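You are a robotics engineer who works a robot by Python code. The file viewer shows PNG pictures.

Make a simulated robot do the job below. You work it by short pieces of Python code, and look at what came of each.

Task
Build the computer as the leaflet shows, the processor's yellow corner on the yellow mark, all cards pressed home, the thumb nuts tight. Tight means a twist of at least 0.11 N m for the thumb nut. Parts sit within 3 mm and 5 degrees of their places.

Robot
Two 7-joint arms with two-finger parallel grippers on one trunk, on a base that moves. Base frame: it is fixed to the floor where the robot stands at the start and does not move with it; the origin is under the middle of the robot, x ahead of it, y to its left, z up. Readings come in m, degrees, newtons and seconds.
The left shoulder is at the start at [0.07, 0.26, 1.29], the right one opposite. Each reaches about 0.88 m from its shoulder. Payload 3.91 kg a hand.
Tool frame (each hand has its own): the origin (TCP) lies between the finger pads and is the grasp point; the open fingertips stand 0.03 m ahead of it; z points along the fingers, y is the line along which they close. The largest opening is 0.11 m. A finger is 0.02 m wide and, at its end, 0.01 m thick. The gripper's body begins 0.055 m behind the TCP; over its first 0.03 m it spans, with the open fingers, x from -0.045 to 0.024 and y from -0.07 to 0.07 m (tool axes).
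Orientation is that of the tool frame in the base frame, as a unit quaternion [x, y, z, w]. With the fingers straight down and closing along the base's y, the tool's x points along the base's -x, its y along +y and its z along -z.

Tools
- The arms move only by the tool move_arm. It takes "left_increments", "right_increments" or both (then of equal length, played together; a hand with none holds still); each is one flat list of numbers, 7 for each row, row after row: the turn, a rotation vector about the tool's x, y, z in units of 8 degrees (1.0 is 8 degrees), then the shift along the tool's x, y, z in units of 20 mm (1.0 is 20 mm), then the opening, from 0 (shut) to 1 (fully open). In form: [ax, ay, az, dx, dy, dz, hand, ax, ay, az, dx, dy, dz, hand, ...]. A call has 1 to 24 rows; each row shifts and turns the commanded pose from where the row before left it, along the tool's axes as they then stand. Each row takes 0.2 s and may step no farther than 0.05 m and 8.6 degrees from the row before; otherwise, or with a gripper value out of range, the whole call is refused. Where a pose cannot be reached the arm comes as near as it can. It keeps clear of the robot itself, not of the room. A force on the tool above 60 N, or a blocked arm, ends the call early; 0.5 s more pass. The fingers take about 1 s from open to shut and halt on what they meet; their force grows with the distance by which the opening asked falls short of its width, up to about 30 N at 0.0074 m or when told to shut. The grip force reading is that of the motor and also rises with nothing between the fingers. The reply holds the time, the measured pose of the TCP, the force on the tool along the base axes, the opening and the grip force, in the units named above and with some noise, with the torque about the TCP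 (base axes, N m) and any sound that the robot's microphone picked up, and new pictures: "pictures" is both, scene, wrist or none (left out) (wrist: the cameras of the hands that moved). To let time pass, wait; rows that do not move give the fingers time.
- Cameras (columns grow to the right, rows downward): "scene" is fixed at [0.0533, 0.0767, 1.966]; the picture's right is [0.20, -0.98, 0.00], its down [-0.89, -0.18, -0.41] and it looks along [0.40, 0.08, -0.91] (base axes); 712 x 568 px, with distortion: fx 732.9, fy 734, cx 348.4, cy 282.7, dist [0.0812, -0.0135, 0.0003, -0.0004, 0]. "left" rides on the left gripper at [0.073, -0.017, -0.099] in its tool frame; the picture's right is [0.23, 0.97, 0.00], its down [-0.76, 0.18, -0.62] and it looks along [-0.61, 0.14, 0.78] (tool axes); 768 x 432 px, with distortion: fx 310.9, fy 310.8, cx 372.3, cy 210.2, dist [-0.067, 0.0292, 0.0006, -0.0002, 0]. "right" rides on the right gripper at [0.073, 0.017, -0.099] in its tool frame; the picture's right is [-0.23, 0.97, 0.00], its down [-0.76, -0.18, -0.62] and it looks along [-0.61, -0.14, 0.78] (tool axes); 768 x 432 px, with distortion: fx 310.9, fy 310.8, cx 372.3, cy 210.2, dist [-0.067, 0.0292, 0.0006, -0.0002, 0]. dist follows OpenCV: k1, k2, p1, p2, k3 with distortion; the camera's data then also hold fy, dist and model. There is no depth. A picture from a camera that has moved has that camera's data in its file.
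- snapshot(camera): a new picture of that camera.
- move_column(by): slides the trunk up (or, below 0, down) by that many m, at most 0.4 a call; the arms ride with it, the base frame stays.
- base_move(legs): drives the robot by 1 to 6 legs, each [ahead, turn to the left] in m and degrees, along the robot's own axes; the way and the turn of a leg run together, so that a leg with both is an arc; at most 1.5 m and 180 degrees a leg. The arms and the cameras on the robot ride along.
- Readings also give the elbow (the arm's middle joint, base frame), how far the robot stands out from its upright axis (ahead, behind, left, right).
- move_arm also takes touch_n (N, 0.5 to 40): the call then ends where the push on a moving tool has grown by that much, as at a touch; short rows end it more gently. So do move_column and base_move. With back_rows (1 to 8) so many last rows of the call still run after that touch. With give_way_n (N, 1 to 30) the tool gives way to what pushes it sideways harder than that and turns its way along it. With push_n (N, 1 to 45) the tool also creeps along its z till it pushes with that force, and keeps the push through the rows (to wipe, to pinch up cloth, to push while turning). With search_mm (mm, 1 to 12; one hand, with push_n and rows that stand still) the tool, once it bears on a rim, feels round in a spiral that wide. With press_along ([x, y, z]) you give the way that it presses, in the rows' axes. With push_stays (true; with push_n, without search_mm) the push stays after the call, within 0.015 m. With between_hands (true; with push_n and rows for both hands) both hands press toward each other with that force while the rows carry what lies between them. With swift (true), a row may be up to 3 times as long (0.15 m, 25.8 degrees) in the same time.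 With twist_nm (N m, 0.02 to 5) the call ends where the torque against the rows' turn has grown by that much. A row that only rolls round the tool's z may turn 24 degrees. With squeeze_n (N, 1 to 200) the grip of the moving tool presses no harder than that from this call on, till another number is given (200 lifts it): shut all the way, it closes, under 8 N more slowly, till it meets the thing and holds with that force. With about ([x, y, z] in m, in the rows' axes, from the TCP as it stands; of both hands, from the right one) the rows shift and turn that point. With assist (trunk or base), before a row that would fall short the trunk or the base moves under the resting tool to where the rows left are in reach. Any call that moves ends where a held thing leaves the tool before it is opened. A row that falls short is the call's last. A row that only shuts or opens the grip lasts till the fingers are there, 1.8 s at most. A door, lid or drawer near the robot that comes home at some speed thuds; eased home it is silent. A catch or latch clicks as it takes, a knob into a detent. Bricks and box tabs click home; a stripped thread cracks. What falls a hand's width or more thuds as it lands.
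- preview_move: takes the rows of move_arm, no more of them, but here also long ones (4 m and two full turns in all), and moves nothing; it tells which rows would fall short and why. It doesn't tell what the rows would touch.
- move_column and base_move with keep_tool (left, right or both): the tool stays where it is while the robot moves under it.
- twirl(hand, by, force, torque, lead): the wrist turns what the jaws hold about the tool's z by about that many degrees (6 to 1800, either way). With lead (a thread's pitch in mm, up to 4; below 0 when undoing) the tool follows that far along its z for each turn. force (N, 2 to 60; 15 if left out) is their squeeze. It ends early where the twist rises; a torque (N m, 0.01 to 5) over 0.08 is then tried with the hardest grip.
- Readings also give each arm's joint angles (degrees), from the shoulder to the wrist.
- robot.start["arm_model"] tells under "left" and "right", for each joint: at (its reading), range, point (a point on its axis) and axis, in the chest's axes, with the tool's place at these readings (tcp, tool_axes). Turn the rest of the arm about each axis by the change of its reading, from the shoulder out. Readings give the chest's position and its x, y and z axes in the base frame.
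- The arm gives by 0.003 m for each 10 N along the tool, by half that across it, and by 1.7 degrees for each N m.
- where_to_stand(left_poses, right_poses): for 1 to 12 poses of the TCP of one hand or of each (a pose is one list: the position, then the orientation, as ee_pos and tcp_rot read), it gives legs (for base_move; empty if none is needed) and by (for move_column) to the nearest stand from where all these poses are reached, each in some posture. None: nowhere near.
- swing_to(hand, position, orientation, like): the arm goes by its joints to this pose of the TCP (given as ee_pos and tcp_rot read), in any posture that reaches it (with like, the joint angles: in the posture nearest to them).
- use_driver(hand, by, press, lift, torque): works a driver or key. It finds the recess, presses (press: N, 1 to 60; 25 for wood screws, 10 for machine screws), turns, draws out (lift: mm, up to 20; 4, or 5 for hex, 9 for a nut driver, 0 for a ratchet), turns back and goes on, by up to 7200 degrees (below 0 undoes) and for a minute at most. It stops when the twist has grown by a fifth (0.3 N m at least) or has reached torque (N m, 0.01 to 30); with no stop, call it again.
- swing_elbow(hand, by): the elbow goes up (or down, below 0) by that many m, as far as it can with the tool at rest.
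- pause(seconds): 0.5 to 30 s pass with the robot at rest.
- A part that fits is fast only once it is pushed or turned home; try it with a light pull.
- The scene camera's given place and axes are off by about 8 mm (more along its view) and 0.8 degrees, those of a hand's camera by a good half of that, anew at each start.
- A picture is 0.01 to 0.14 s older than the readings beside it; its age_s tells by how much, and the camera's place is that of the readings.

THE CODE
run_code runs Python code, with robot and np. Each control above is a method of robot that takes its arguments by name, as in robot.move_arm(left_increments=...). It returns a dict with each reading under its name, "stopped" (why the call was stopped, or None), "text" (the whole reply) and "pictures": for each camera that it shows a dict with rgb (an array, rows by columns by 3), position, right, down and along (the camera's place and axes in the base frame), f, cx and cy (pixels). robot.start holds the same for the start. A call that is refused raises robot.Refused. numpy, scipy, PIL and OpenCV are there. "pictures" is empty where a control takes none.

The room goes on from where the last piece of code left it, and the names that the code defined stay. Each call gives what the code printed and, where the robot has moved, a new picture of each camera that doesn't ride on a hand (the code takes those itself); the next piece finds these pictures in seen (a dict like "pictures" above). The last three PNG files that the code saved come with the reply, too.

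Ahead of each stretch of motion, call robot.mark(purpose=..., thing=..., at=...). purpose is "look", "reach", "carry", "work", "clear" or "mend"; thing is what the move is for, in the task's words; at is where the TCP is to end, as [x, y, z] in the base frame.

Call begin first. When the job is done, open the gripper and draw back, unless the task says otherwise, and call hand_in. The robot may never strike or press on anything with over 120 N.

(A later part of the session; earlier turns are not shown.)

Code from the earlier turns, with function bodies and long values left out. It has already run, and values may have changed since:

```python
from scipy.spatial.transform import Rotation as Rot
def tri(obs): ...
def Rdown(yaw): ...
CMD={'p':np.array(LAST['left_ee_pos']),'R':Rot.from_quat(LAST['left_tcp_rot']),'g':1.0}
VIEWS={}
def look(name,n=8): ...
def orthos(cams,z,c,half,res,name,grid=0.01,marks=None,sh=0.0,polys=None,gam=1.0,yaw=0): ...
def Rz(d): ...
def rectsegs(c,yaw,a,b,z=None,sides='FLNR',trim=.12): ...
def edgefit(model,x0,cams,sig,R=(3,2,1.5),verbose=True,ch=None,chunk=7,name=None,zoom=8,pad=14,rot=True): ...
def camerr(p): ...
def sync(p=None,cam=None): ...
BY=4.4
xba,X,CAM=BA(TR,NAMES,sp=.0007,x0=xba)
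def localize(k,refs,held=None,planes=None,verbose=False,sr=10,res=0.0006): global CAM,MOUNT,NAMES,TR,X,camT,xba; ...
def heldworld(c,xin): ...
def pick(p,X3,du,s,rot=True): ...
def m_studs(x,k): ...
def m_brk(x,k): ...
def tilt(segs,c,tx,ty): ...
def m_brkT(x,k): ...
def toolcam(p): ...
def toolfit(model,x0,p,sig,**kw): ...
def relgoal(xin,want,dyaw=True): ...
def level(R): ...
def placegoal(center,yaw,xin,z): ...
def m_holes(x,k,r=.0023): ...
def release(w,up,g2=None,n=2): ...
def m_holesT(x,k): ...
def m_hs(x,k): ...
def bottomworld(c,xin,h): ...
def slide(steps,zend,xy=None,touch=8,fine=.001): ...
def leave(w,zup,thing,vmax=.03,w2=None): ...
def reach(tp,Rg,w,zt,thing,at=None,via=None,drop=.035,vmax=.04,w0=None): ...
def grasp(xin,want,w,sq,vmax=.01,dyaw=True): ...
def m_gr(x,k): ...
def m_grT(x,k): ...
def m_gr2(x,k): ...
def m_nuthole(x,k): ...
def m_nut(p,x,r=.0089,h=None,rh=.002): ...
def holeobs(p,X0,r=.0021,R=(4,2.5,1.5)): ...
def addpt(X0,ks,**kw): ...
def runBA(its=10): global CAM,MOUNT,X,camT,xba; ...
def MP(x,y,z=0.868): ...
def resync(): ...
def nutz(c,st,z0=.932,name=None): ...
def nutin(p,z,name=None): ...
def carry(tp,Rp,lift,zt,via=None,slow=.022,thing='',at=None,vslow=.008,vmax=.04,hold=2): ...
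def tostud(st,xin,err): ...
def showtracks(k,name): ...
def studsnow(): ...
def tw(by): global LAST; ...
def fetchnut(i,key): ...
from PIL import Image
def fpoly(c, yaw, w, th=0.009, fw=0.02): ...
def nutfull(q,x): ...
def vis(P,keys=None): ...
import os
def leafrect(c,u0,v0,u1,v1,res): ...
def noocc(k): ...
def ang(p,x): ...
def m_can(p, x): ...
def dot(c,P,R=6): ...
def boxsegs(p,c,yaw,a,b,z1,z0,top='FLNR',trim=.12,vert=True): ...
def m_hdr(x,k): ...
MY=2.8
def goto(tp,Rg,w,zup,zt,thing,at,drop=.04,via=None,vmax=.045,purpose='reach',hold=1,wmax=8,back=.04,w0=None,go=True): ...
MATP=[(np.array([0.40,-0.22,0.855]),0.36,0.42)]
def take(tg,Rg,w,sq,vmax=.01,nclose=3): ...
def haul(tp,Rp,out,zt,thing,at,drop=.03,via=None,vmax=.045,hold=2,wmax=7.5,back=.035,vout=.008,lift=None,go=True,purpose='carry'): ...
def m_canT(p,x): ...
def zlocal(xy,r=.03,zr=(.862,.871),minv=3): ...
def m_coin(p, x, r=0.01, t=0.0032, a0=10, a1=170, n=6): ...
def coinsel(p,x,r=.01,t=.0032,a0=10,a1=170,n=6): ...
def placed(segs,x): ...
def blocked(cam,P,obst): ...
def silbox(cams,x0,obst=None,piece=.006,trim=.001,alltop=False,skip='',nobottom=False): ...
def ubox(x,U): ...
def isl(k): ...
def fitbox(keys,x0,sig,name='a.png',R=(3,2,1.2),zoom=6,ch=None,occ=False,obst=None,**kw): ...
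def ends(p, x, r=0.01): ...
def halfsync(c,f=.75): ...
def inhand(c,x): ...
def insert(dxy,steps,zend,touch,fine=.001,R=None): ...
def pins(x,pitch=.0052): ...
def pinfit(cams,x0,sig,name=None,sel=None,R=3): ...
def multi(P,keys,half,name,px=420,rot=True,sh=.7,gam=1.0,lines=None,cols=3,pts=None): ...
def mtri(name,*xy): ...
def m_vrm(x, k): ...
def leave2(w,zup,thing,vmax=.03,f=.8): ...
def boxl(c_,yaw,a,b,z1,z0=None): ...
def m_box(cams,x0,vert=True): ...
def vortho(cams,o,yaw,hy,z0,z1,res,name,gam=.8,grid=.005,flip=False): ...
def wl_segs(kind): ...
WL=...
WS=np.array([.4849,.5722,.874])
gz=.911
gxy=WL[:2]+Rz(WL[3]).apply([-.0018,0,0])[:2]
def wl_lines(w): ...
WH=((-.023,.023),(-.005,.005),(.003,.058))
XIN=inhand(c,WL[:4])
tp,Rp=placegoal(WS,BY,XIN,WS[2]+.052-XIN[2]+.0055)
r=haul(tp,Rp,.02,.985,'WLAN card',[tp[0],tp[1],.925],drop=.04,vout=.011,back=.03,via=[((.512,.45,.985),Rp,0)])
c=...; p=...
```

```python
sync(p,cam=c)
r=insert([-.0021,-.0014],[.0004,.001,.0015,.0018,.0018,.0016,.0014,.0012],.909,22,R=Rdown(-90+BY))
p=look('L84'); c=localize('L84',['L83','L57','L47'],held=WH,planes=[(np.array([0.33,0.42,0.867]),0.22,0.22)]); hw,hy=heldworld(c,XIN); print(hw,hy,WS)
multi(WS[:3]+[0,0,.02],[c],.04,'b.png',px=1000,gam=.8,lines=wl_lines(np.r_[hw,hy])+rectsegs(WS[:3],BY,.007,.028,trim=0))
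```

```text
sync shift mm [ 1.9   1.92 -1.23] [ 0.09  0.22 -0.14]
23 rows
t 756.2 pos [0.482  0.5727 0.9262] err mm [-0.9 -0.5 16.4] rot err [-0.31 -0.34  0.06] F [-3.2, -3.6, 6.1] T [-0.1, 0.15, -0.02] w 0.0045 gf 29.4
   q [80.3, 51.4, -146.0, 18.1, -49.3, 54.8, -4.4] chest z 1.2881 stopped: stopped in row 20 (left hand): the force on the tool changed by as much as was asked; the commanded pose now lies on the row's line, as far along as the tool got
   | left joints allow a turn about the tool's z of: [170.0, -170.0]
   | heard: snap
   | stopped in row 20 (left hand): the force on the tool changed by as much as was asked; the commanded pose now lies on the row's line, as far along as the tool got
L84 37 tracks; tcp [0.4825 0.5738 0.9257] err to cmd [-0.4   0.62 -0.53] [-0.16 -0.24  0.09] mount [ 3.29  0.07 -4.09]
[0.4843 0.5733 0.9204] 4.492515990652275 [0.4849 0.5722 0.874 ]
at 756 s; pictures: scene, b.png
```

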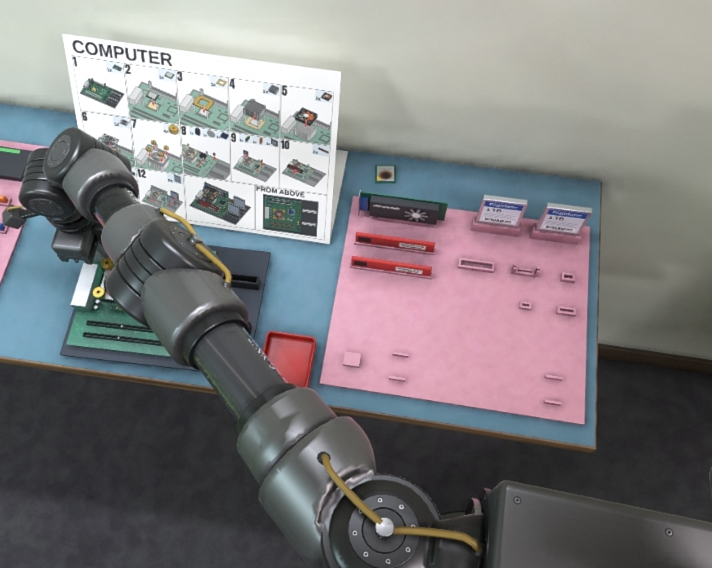

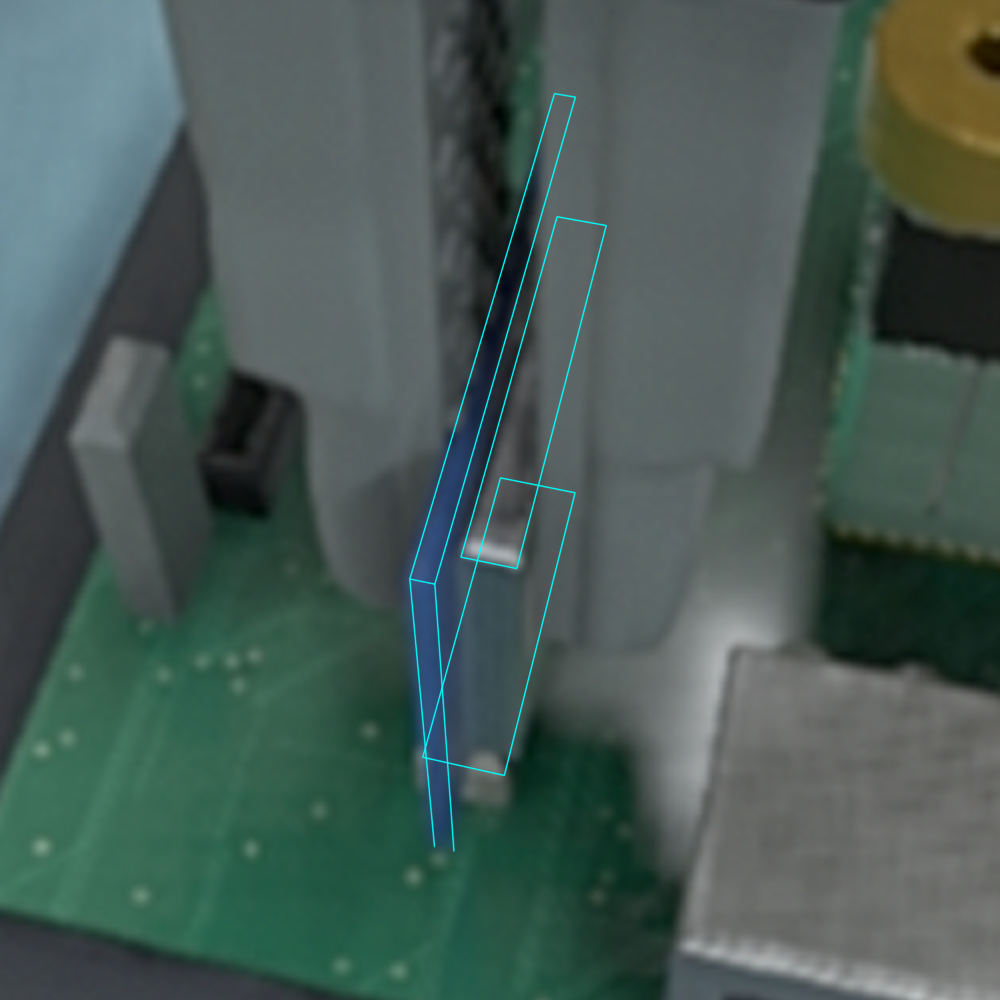

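```python
print(vis((.378,.507,.873))[:30]); print(vis((.568,.113,.88)))
R1=fitbox(['L75','L76','L66','L71','L57','L50','L83','L11','L39','L45'],[.3785,.507,.874,BY,.0075,.139,.868],[.002,.002,.002,.3,.002,.003,.001],zoom=1.6,ch=[0,1,0],name='a.png',R=(3,2,1.2),occ=True,piece=.01)
R2=fitbox(['L75','L76','L66','L71','L57','L50','L83','L11','L39','L45'],[.3585,.5055,.874,BY,.0075,.139,.868],[.002,.002,.002,.3,.002,.003,.001],zoom=1.6,ch=[0,1,0],name='b.png',R=(3,2,1.2),occ=True,piece=.01)
orthos([noocc(k) for k in ('L75','L66','L57','L83')],.874,(.368,.506),(.022,.078),.00018,'c.png',grid=.01,sh=.5,gam=.6,polys=[[s[0] for s in rectsegs(r_[:3],r_[3],r_[4],r_[5],trim=0)] for r_ in (R1,R2)])
```

```text
[('L67', 0.46, [0.09, 0.19, 0.98]), ('L68', 0.46, [0.08, 0.2, 0.98]), ('L66', 0.48, [0.1, 0.19, 0.98]), ('L13', 0.53, [0.2, 0.54, 0.82]), ('L14', 0.53, [0.19, 0.54, 0.82]), ('L15', 0.53, [0.2, 0.54, 0.82]), ('L12', 0.54, [0.19, 0.53, 0.83]), ('L76', 0.59, [0.45, -0.4, 0.8]), ('L75', 0.63, [0.42, -0.39, 0.82]), ('L40', 0.64, [0.05, 0.32, 0.95]), ('L41', 0.64, [0.05, 0.32, 0.95]), ('L20', 0.66, [0.15, 0.43, 0.89]), ('L58', 0.67, [0.29, 0.32, 0.9]), ('L19', 0.68, [0.15, 0.42, 0.89]), ('L34', 0.68, [0.15, 0.42, 0.89]), ('L26', 0.69, [0.15, 0.43, 0.89]), ('L30', 0.69, [0.14, 0.41, 0.9]), ('L57', 0.69, [0.28, 0.31, 0.91]), ('L11', 0.72, [0.14, 0.4, 0.91]), ('L36', 0.72, [0.14, 0.41, 0.9]), ('L47', 0.72, [0.25, 0.52, 0.82]), ('L25', 0.73, [0.14, 0.4, 0.9]), ('L46', 0.73, [0.24, 0.51, 0.83]), ('L84', 0.73, [0.36, 0.63, 0.69]), ('L83', 0.75, [0.36, 0.61, 0.71]), ('L3', 1.16, [-0.11, -0.19, 0.98]), ('S', 1.68, [-0.27, -0.36, 0.89])]
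[('L6', 0.5, [-0.55, 0.28, 0.79]), ('L55', 0.87, [0.53, -0.59, 0.61]), ('L4', 0.96, [-0.42, 0.34, 0.84]), ('L1', 1.38, [-0.25, 0.13, 0.96]), ('L0', 1.62, [-0.28, 0.5, 0.82]), ('S', 1.65, [-0.43, -0.04, 0.9]), ('L3', 1.7, [-0.43, 0.62, 0.65])]
fit [0.3773 0.5064 0.8705 4.2487 0.0076 0.1366 0.8679] sd [0.     0.0001 0.0001 0.0181 0.0001 0.0002 0.0001] n 302 med px 0.23
fit [0.3575 0.5043 0.8712 4.322  0.0074 0.1401 0.868 ] sd [0.     0.0001 0.0001 0.014  0.     0.0002 0.0001] n 489 med px 0.16
at 756 s; pictures: a.png, b.png, c.png
```

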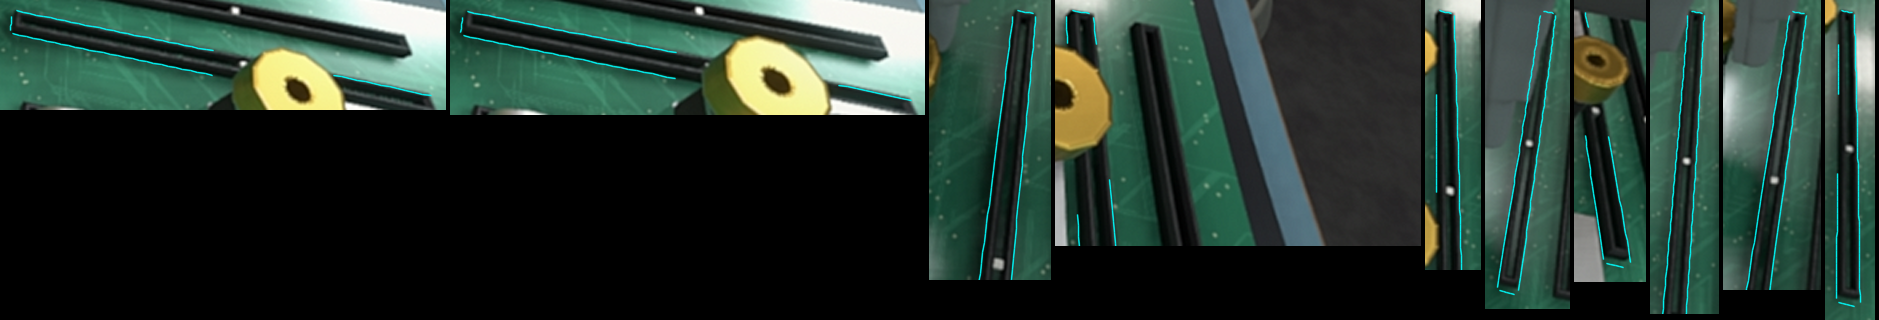

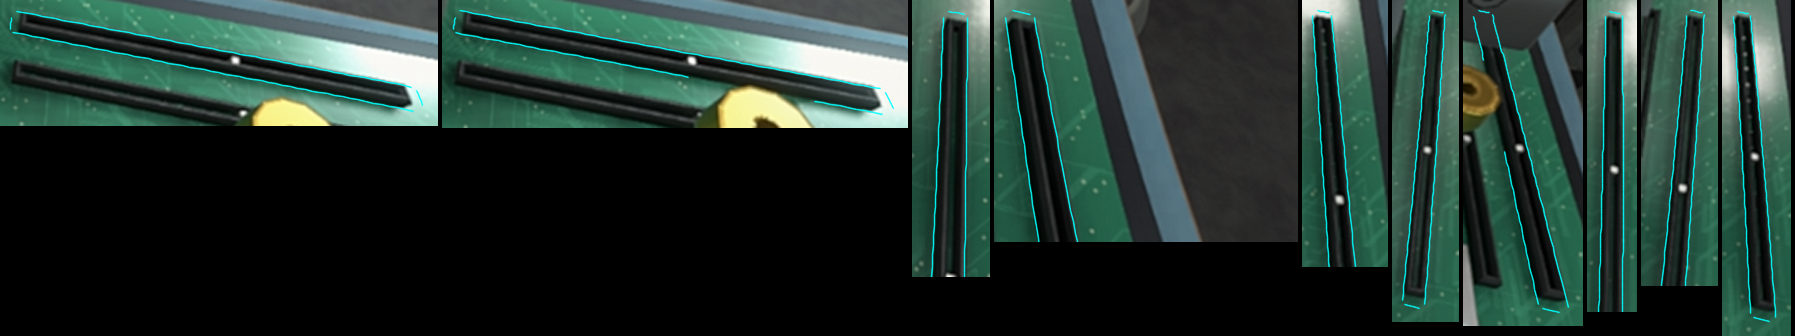

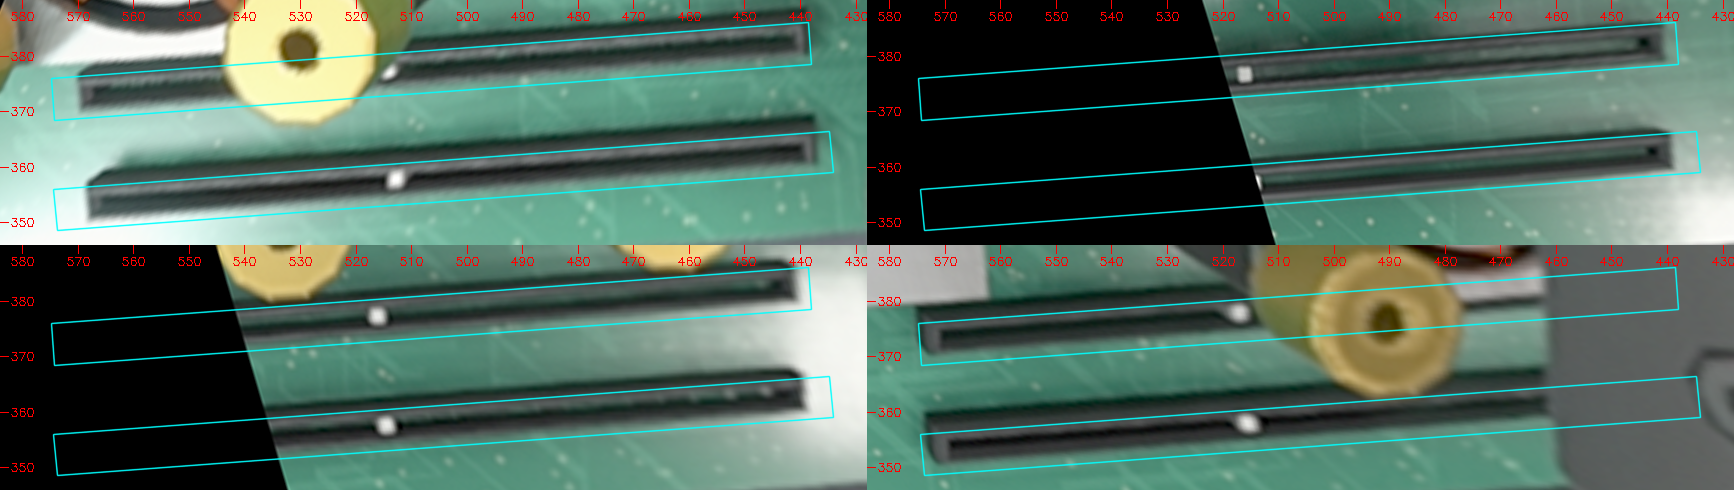

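```python
KS=['L75','L76','L66','L71','L57','L50','L83','L11','L39','L45','L13','L47']
R1=fitbox(KS,[.3776,.5055,.872,BY,.0075,.131,.868],[.002,.002,.001,.3,.001,.002,.001],zoom=1.6,ch=[0,1,0],name='a.png',R=(2.5,1.5,1.2),occ=True,piece=.01)
R2=fitbox(KS,[.3577,.504,.872,BY,.0075,.131,.868],[.002,.002,.001,.3,.001,.002,.001],zoom=1.6,ch=[0,1,0],name='b.png',R=(2.5,1.5,1.2),occ=True,piece=.01)
for P_,kk in (((.3766,.5155,.8715),['L66','L57','L50','L11','L39','L45','L13','L47','L76']),((.3567,.514,.8715),['L75','L76','L57','L50','L11','L39','L45','L13','L47','L83'])):
    Xk,e=tri([(CAM[k],dot(CAM[k],P_,4)) for k in kk]); print(Xk,[v.tolist() for v in e])
orthos([noocc(k) for k in ('L75','L66','L57','L83')],.8718,(.368,.506),(.022,.078),.00018,'c.png',grid=.01,sh=.5,gam=.6,polys=[[s[0] for s in rectsegs(r_[:3],r_[3],r_[4],r_[5],trim=0)] for r_ in (R1,R2)])
```

```text
fit [0.3773 0.5055 0.8702 4.2785 0.0078 0.1311 0.8681] sd [0.     0.0001 0.0001 0.0168 0.0001 0.0001 0.0001] n 363 med px 0.21
fit [0.3575 0.5041 0.8712 4.3206 0.0074 0.1341 0.868 ] sd [0.     0.0001 0.0001 0.013  0.     0.0001 0.0001] n 598 med px 0.18
[0.3766 0.5153 0.8714] [[-0.3, 0.4], [0.1, 0.2], [-0.5, -0.2], [-0.3, -0.1], [-0.3, 0.3], [-0.1, 0.0], [-0.3, 0.3], [-0.1, -0.1], [-1.0, -2.3]]
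[0.3567 0.5139 0.8719] [[-0.2, -0.4], [-0.1, -0.6], [-0.1, -0.1], [-0.2, -0.1], [-0.1, -0.1], [-0.2, 0.2], [-0.2, 0.0], [-0.2, 0.5], [0.2, 0.0], [0.1, -0.1]]
at 756 s; pictures: a.png, b.png, c.png
```

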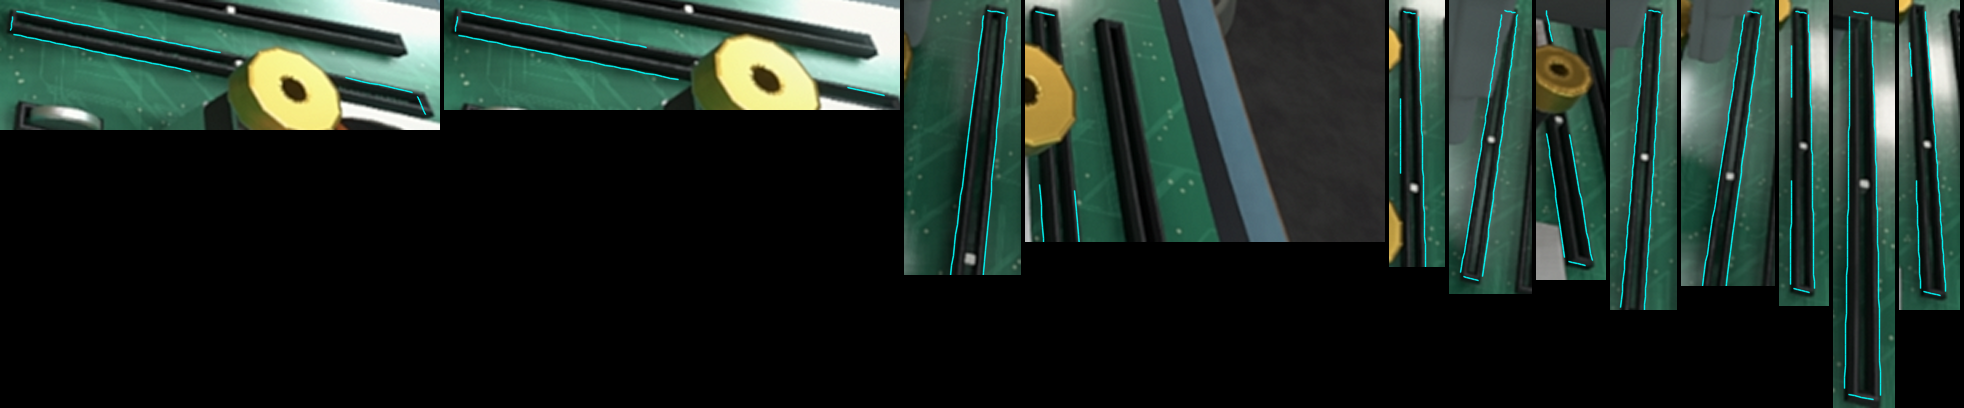

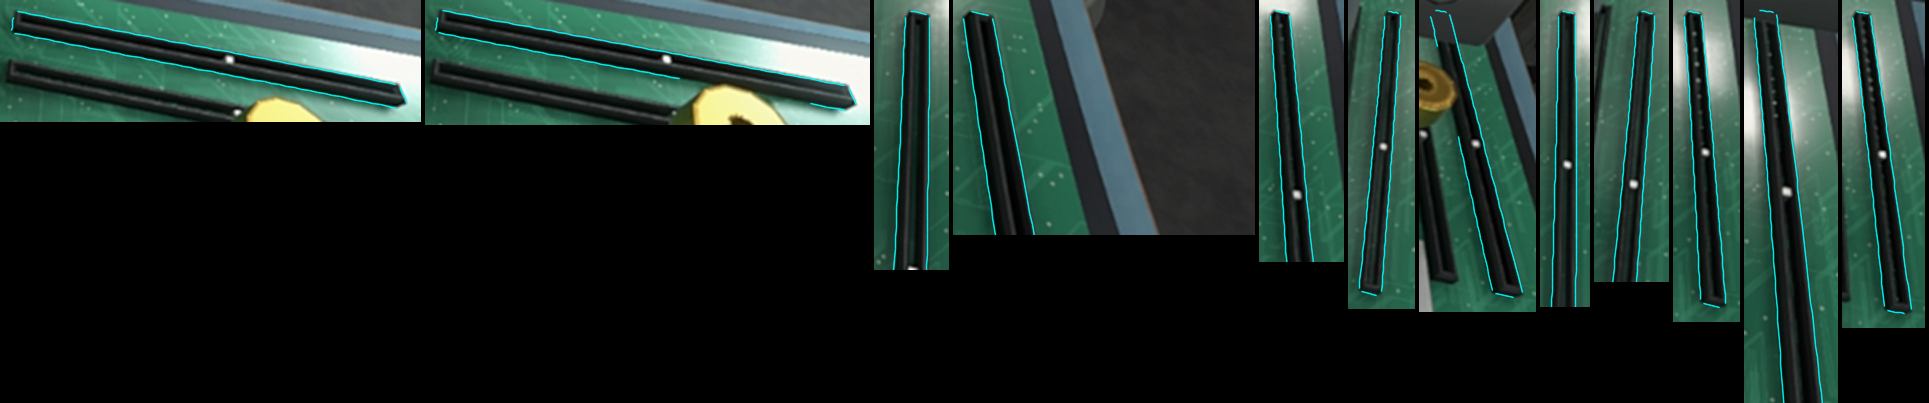

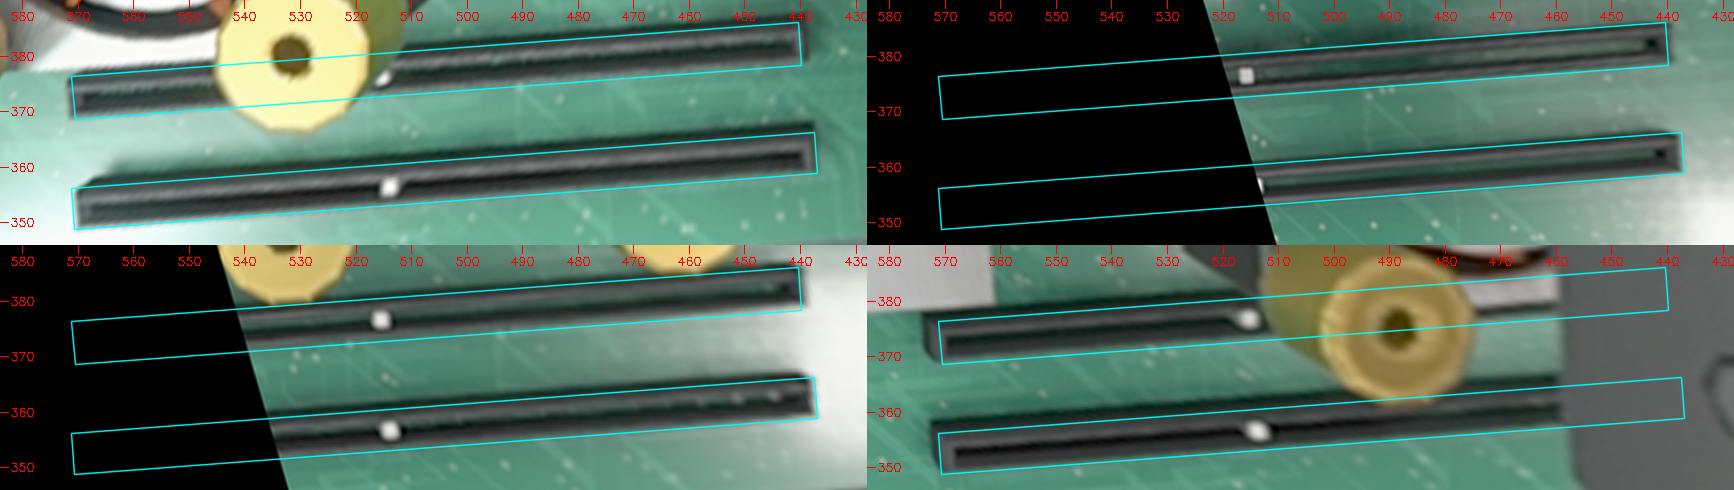

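```python
for P_ in ((.568,.113,.88),(.613,.114,.88),(.568,.05,.88),(.568,.175,.88)): print(vis(P_))
multi((.59,.113,.87),['L6','L55','L4','L1','L37','L73'],.09,'a.png',px=520,gam=.8)
```

```text
[('L6', 0.5, [-0.55, 0.28, 0.79]), ('L55', 0.87, [0.53, -0.59, 0.61]), ('L4', 0.96, [-0.42, 0.34, 0.84]), ('L1', 1.38, [-0.25, 0.13, 0.96]), ('L0', 1.62, [-0.28, 0.5, 0.82]), ('S', 1.65, [-0.43, -0.04, 0.9]), ('L3', 1.7, [-0.43, 0.62, 0.65])]
[('L6', 0.59, [-0.71, 0.23, 0.67]), ('L55', 0.81, [0.39, -0.64, 0.66]), ('L1', 1.43, [-0.35, 0.12, 0.93]), ('L0', 1.66, [-0.36, 0.48, 0.8]), ('S', 1.68, [-0.46, -0.04, 0.89])]
[('L49', 0.39, [0.07, 0.35, 0.93]), ('L38', 0.42, [-0.34, 0.32, 0.88]), ('L37', 0.46, [-0.32, 0.29, 0.9]), ('L48', 0.46, [0.18, 0.34, 0.92]), ('L23', 0.63, [-0.62, 0.11, 0.78]), ('L55', 0.77, [0.6, -0.41, 0.69]), ('L4', 1.05, [-0.38, 0.5, 0.77]), ('L1', 1.42, [-0.24, 0.26, 0.93]), ('S', 1.65, [-0.43, 0.01, 0.9]), ('L0', 1.73, [-0.26, 0.58, 0.77]), ('L3', 1.83, [-0.4, 0.69, 0.61])]
[('L6', 0.49, [-0.56, -0.12, 0.82]), ('L8', 0.56, [-0.73, 0.28, 0.63]), ('L7', 0.59, [-0.7, 0.27, 0.66]), ('L4', 0.91, [-0.44, 0.14, 0.89]), ('L1', 1.37, [-0.25, -0.02, 0.97]), ('L0', 1.53, [-0.29, 0.4, 0.87]), ('S', 1.66, [-0.43, -0.09, 0.9])]
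at 756 s; pictures: a.png
```

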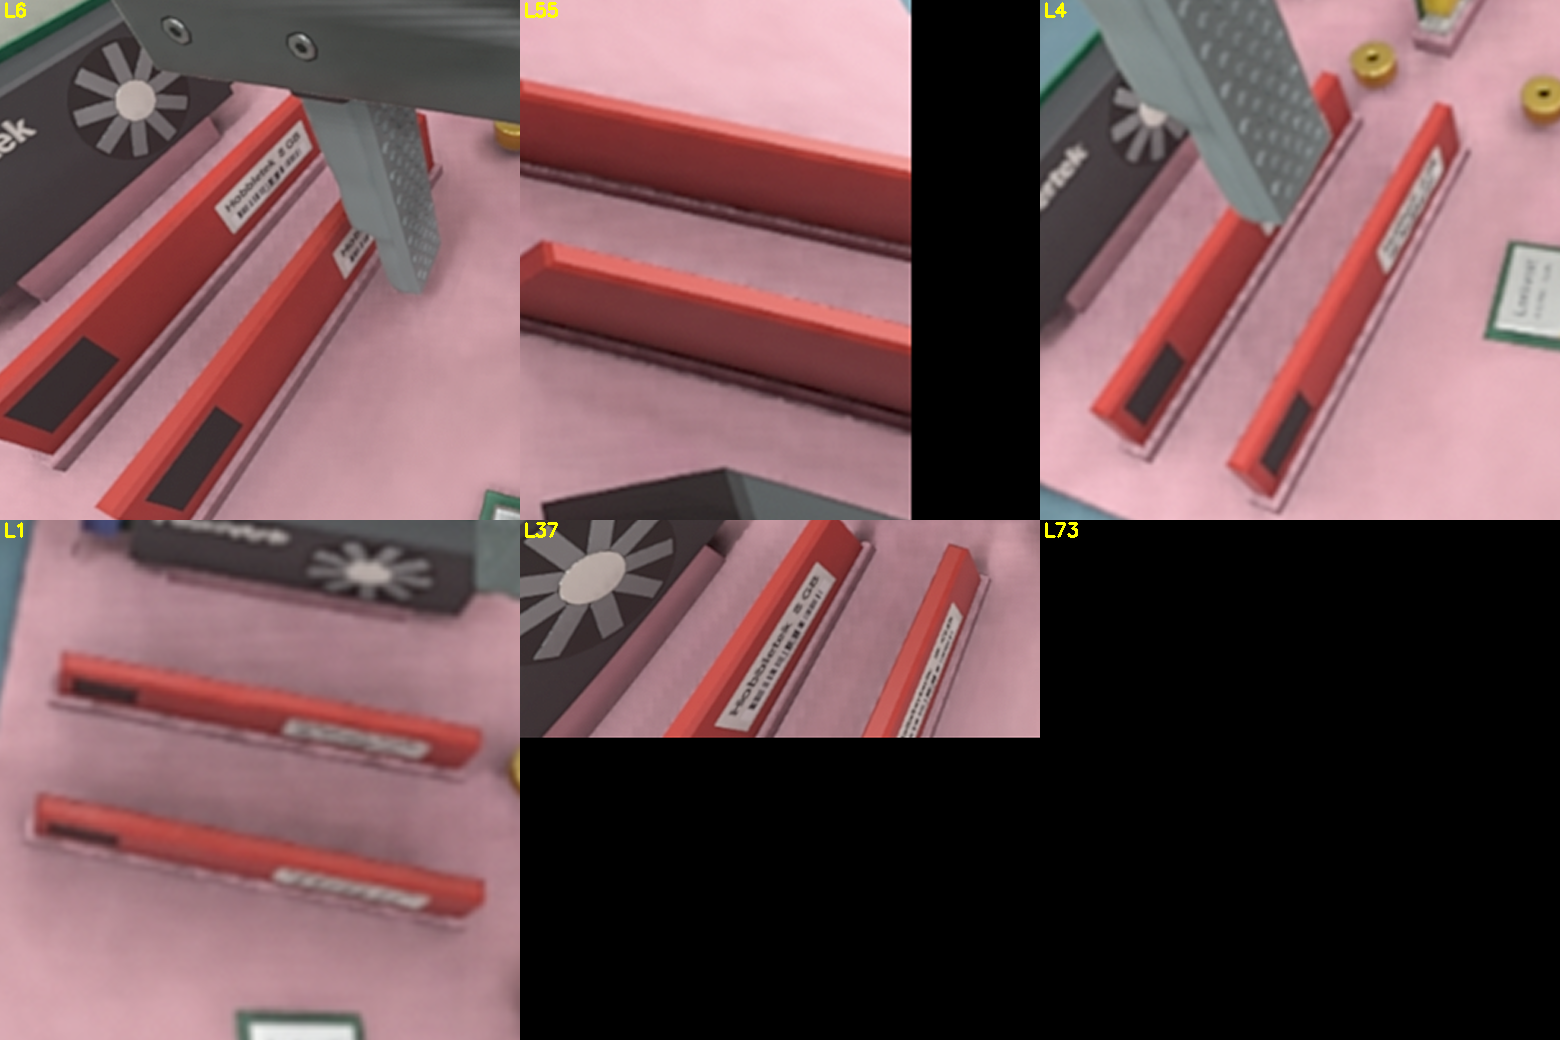

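```python
RS=[np.array([.3774,.5055,.8715,4.32]),np.array([.3575,.5040,.8715,4.32])]
multi((.59,.113,.87),['L6','L55','L4','L1','L37','L48'],.09,'a.png',px=520,gam=.8)
D1=mtri('a.png',(1231,465),(37,796),(99,509)); D2=mtri('a.png',(1437,101),(484,882),(949,544))
D3=mtri('a.png',(1092,409),(63,652)); D4=mtri('a.png',(1321,72),(481,731),(548,242))
def fitstick(keys,x0,name,sig=[.002,.002,.002,.4,.0003,.003,.002],R=(3,2,1.2),zoom=1.8):
    cs=[]
    for k in keys:
        c_=dict(CAM[k]) if isinstance(k,str) else dict(k)
        if isinstance(k,str) and 'mask' in VIEWS.get(k,{}): c_['occ']=VIEWS[k]['mask']
        cs.append(c_)
    return edgefit(m_box(cs,x0),x0,cs,sig,R=R,name=name,zoom=zoom,ch=[.3,-.7,-.7],pad=6)
K1=fitstick(['L6','L55','L4','L1','L37','L48','L8','L23'],[.568,.113,.885,MY,.005,.130,.859],'b.png')
K2=fitstick(['L6','L55','L4','L1','L37','L48','L8','L23'],[.613,.114,.885,MY,.005,.130,.859],'c.png')
```

```text
[0.564  0.1797 0.8873] [[0.6, 0.2], [-0.0, -0.2], [-0.6, -0.5]]
[0.5712 0.0478 0.8861] [[0.2, 0.0], [0.1, 0.0], [-0.5, 0.2]]
[0.6102 0.1815 0.8853] [[0.2, -0.1], [-0.1, -0.1]]
[0.6145 0.0504 0.8877] [[-1.5, 0.9], [0.2, -0.3], [-2.7, -3.0]]
fit [0.5669 0.1132 0.8861 2.2805 0.0046 0.1327 0.858 ] sd [0.     0.     0.0001 0.0205 0.0001 0.0001 0.0001] n 305 med px 0.37
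fit [0.6126 0.1142 0.8852 2.0867 0.0058 0.1303 0.8586] sd [0.     0.     0.0001 0.0273 0.0001 0.0001 0.0001] n 267 med px 0.56
at 756 s; pictures: a.png
```

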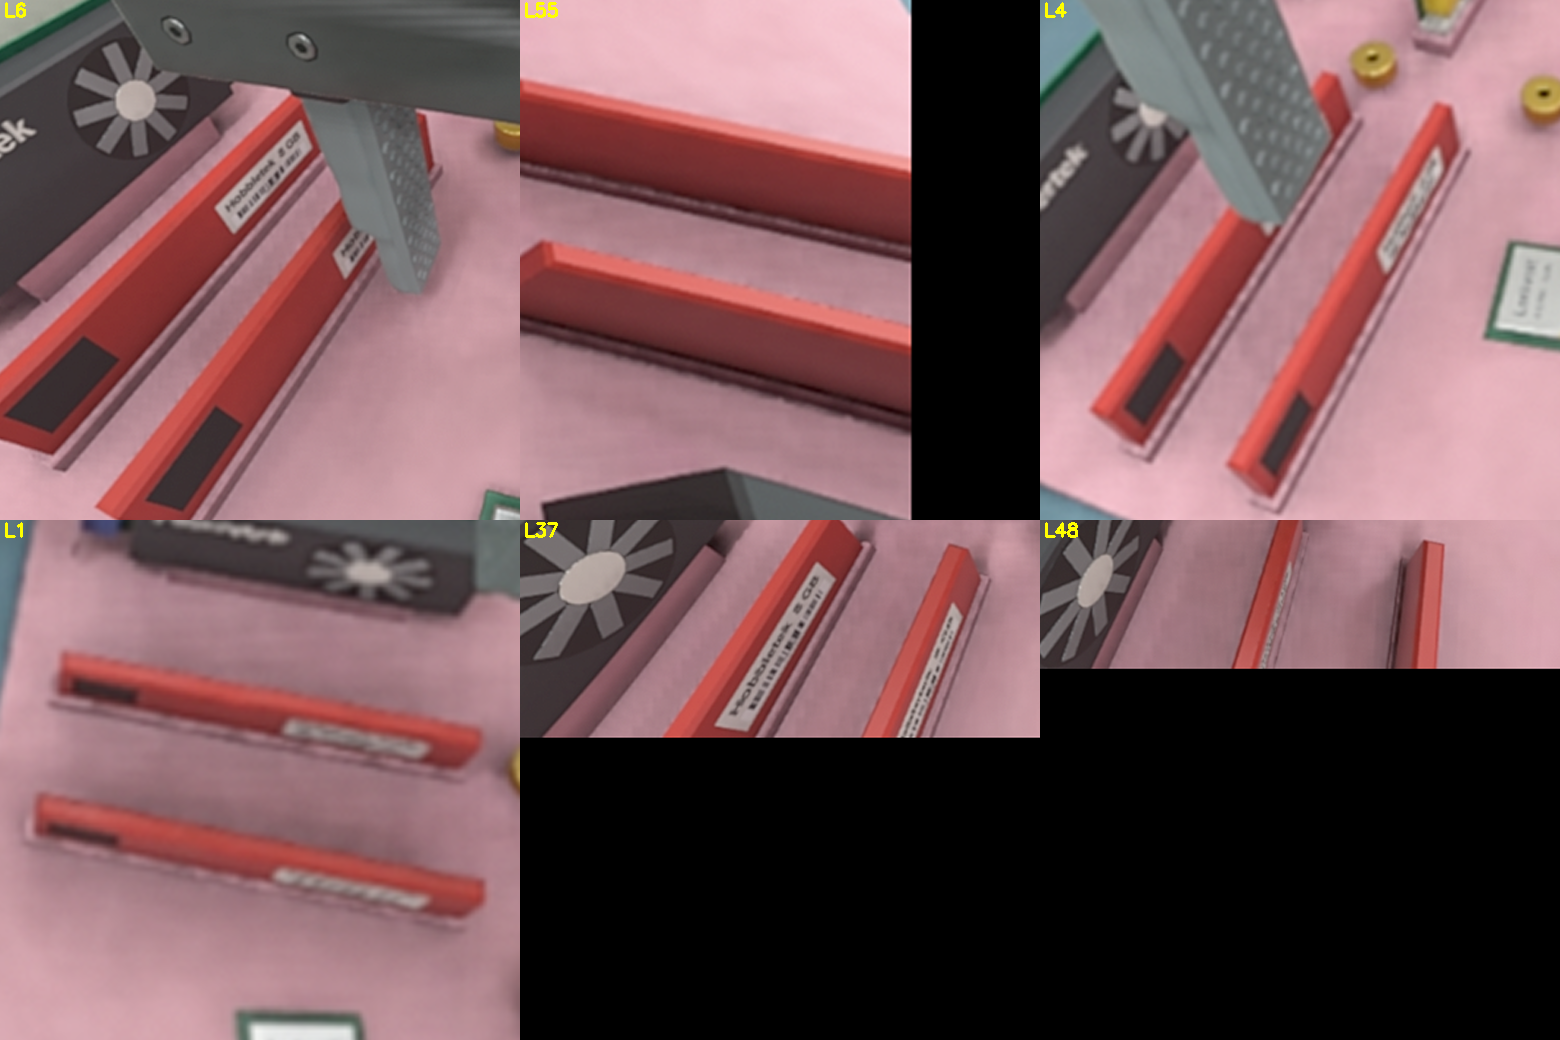

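```python
def endpt(K,s): return K[:3]+Rz(K[3]).apply([0,s*K[5]/2,-.012])
K1=np.array([.5672,.1135,.886,2.6,.005,.133,.859]); K2=np.array([.6124,.1155,.886,2.6,.005,.133,.859])
L_=boxl(K1,K1[3],K1[4],K1[5],K1[2],K1[6])+boxl(K2,K2[3],K2[4],K2[5],K2[2],K2[6])
multi(endpt(K1,1),['L6','L4','L8','L7','L1','S'],.024,'a.png',px=400,lines=L_)
multi(endpt(K1,-1),['L37','L4','L48','L23','L55','L1'],.024,'b.png',px=400,lines=L_)
```

```text
at 756 s; pictures: a.png, b.png
```

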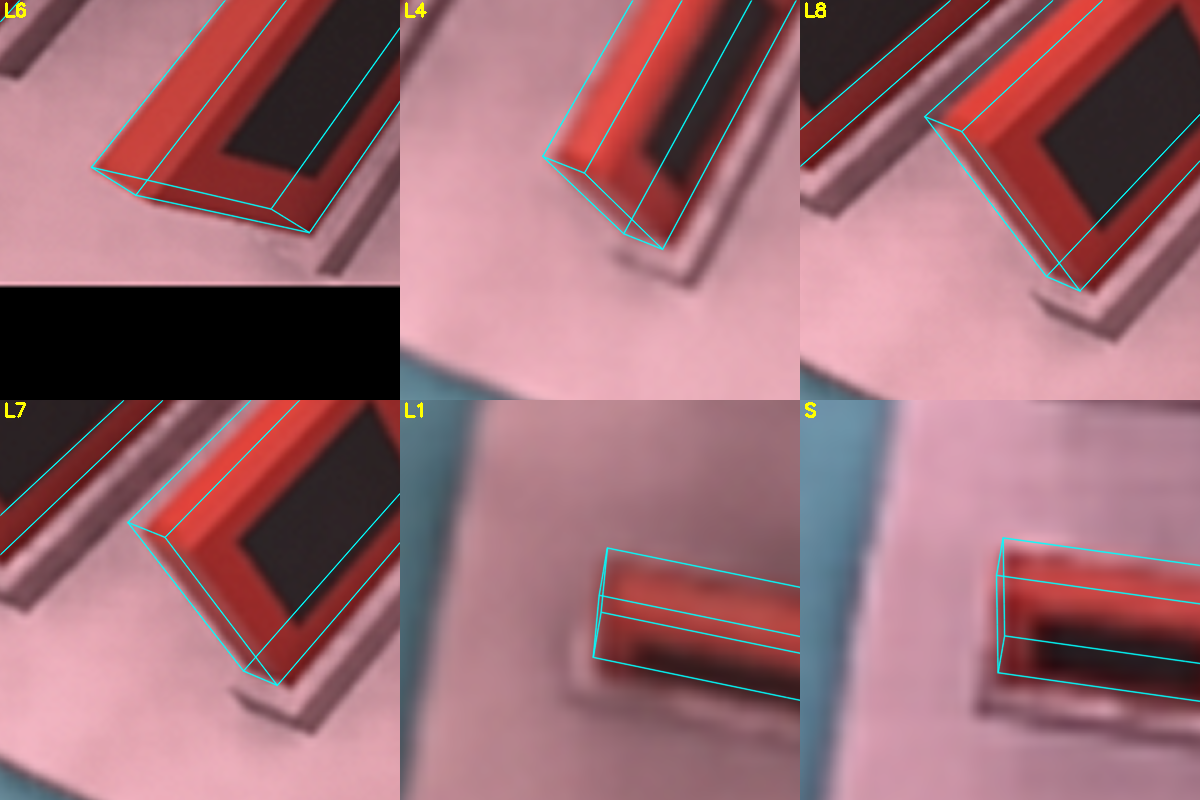

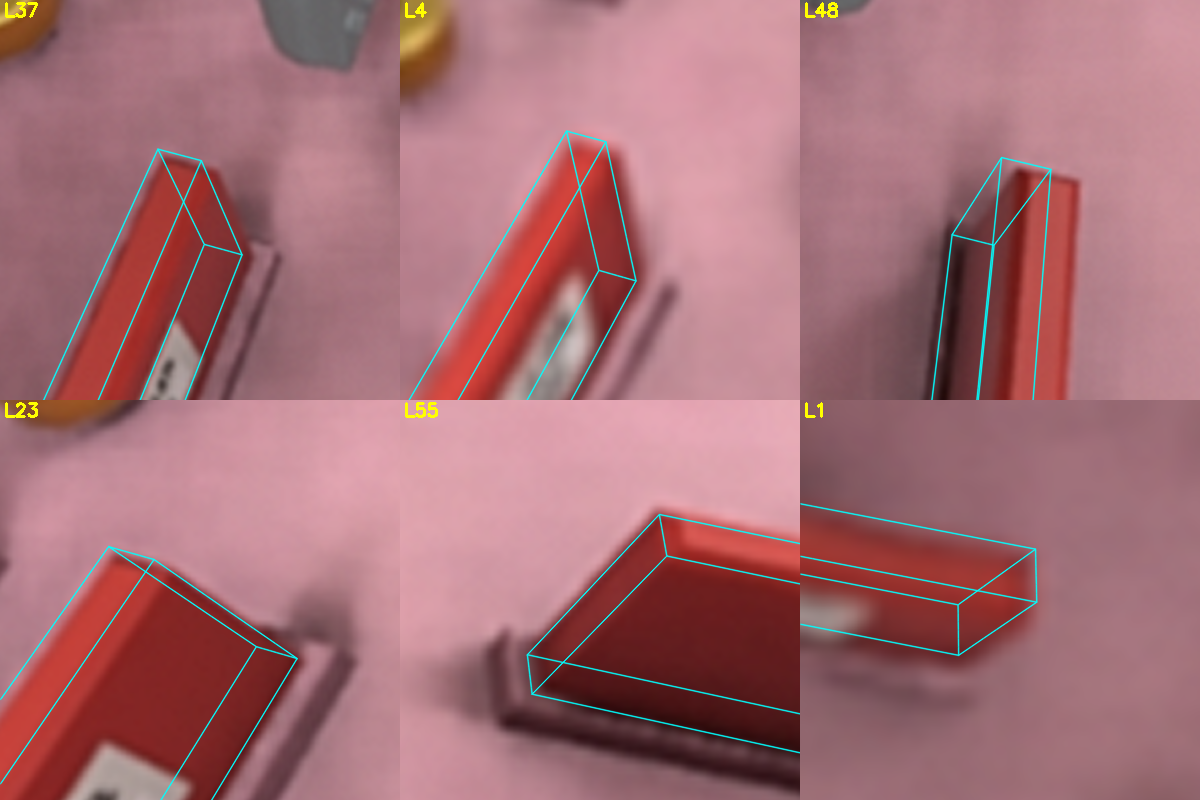

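```python
CMD['p'][2]=.9255
leave2(.013,.962,'WLAN card')
K1[0]=.5662
OFF=.006
gz=.900; gxy=K1[:2]+Rz(K1[3]).apply([0,OFF,0])[:2]
r=goto(np.r_[gxy,gz+.022],Rdown(-90+K1[3]),.022,0,.98,'memory stick',[gxy[0],gxy[1],gz],hold=2,drop=.035)
p=look('L85'); camerr(p); c=localize('L85',['L6','L4','L37','L48','L8','L55','S'],planes=[(np.array([0.40,-0.05,0.855]),0.36,0.3)])
Image.fromarray(p['rgb']).save('a.png')
multi(K1[:3]-[0,0,.012],[c],.075,'b.png',px=1100,lines=boxl(K1,K1[3],.007,K1[5],K1[2],K1[6]))
```

```text
t 758.6 pos [0.4834 0.5764 0.9593] err mm [ 0.5  3.2 -2.7] rot err [-0.14 -0.49  0.22] F [1.0, 0.1, 0.3] T [-0.04, -0.03, 0.03] w 0.0126 gf 0.1
   q [86.4, 52.4, -146.4, 19.8, -56.6, 52.9, -10.4] chest z 1.289 stopped: None
   | left joints allow a turn about the tool's z of: [160.0, -180.0]
17 rows: every row is in reach
t 762.2 pos [0.5677 0.1182 0.9216] err mm [ 1.8 -1.3 -0.4] rot err [-0.15 -0.33 -0.01] F [0.5, -0.4, 0.7] T [0.02, -0.02, 0.0] w 0.022 gf 0.1
   q [89.5, 38.4, -112.0, 92.1, -67.3, -1.4, 55.6] chest z 1.2914 stopped: None
   | left joints allow a turn about the tool's z of: [240.0, -120.0]
cam-derived tcp err mm [-0.86  0.02 -0.48] rot [-0.04 -0.22  0.08]
L85 28 tracks; tcp [0.566  0.1199 0.922 ] err to cmd [0.11 0.42 0.02] [-0.04 -0.24  0.08] mount [ 3.32  0.07 -4.11]
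at 762 s; pictures: scene, a.png, b.png
```

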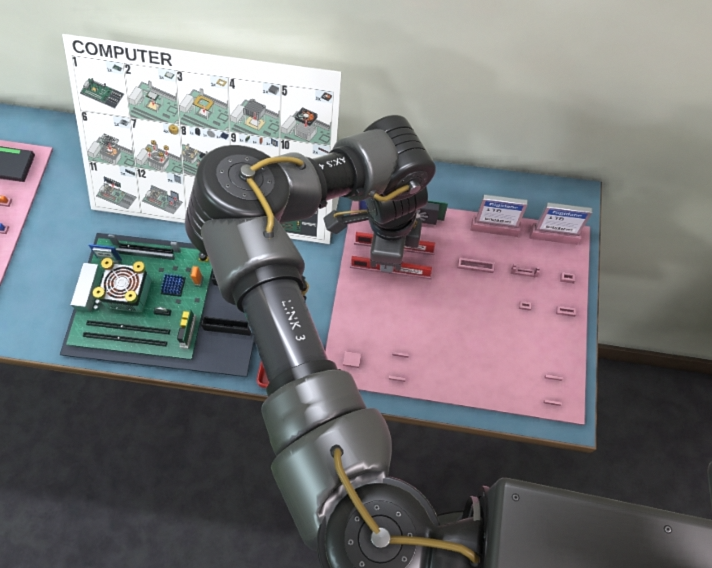

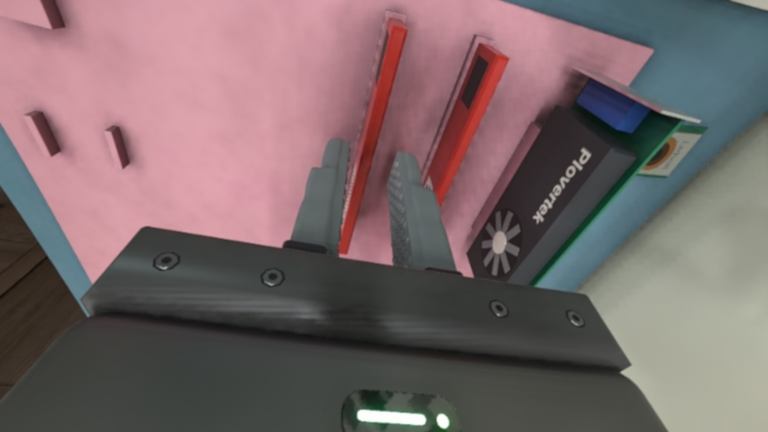

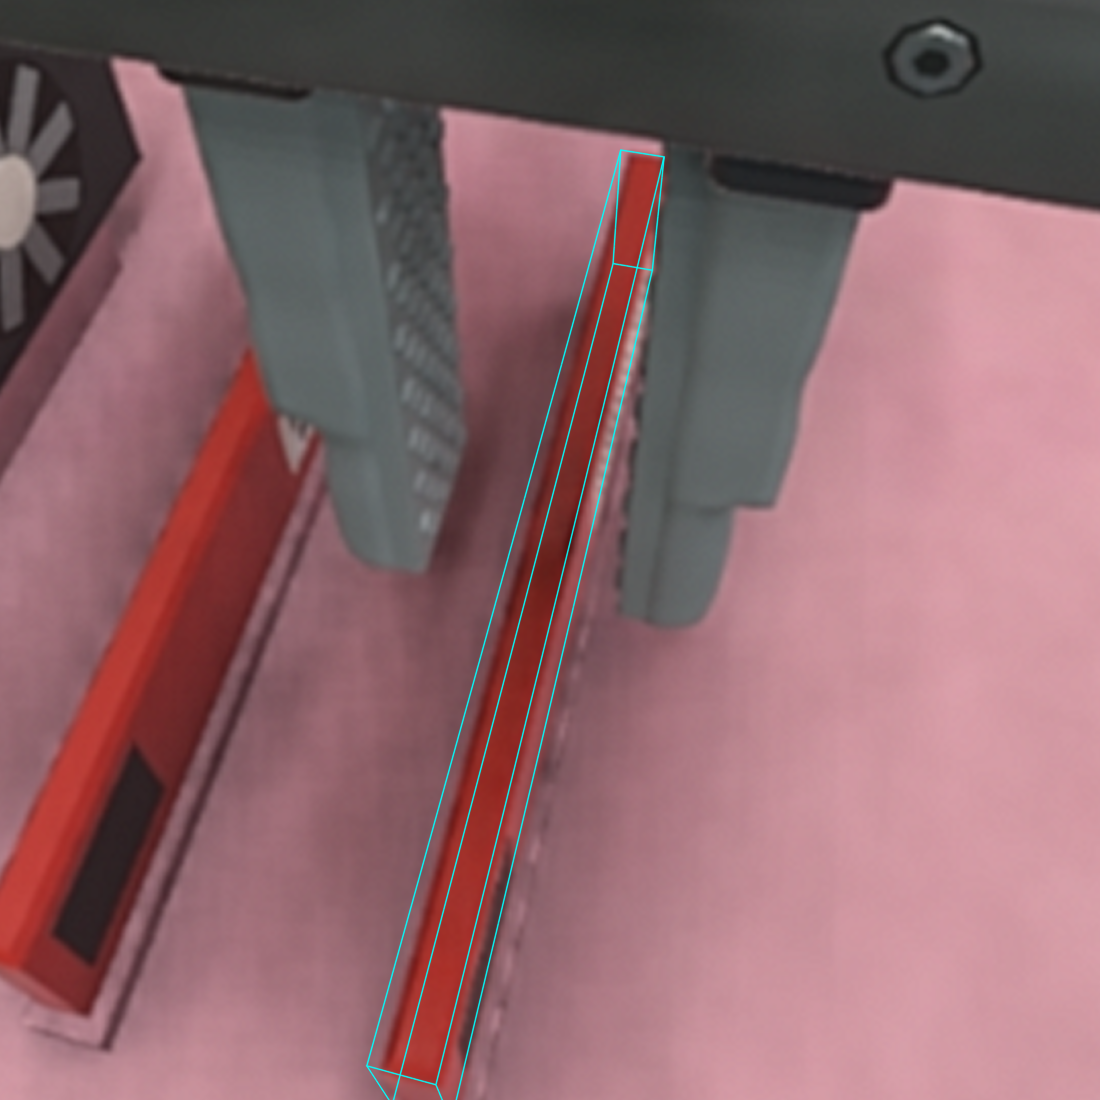

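```python
def ram_prof(w=.0034,ch=.0012,h=.027): return [(w,-h),(w,-ch),(w-ch,0),(-w+ch,0),(-w,-ch),(-w,-h)]
def ram_sel(p,x,L=.133,ends=True,prof=None):
    R=Rz(x[3])*Rot.from_rotvec([x[4],x[5],0],degrees=True); d=R.inv().apply(p['position']-x[:3]); pr=prof or ram_prof()
    an=[np.arctan2(a-d[0],d[2]-b) for a,b in pr]; o=[]
    for i in (int(np.argmin(an)),int(np.argmax(an))): o.append((i,-1,i,1))
    if ends:
        for s in (1,-1):
            if s*d[1]<L/2: o.append((2,s,3,s))
            else: o.append((0,s,5,s))
    return o
def ram_model(SEL):
    def m(x,k):
        pr=ram_prof(x[6],.0012,x[8]); P=lambda i,s,t=0:np.array([pr[i][0],s*(x[7]/2-t),pr[i][1]])
        return placed([(P(i,s,.002*(s!=u)),P(j,u,.002*(s!=u))) for i,s,j,u in SEL[k]],x[:6])
    return m
def withocc(k):
    c_=dict(CAM[k]); 
    if 'mask' in VIEWS.get(k,{}): c_['occ']=VIEWS[k]['mask']
    return c_
cs=[noocc('L85')]+[withocc(k) for k in ('L6','L55','L4','L37','L48','L8','L23')]
x0=np.array([.5655,.1135,.886,2.6,0,-2,.0033,.133,.027]); SEL=[ram_sel(c_,x0) for c_ in cs]
xr=edgefit(ram_model(SEL),x0,cs,[.002,.002,.002,.4,.01,3,.0005,.002,.002],R=(3,2,1.2),name=None,ch=[.3,-.7,-.7])
def ram_lines(x):
    pr=ram_prof(x[6],.0012,x[8]); P=lambda i,s:np.array([pr[i][0],s*x[7]/2,pr[i][1]])
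    return placed([(P(i,-1),P(i,1)) for i in (1,4,5)]+[(P(i,s),P((i+1)%6,s)) for i in range(6) for s in (1,-1)],x[:6])
def ends_view(cams,x,name,half=.016,px=420):
    ims=[]
    for s in (1,-1):
        multi(x[:3]+Rz(x[3]).apply([0,s*(x[7]/2-.003),-.01]),cams,half,'tmp.png',px=px,lines=ram_lines(x),cols=len(cams)); ims.append(np.array(Image.open('tmp.png')))
    os.remove('tmp.png'); Image.fromarray(np.vstack(ims)).save(name)
ends_view(['L85','L4','L6' ],xr,'a.png',.02)
```

```text
fit [ 0.5664  0.1138  0.888   2.5643  0.0074 -0.5594  0.0018  0.1313  0.0313] sd [0.     0.0001 0.0001 0.0269 0.0098 0.0879 0.     0.0001 0.0001] n 216 med px 0.16
at 762 s; pictures: a.png
```

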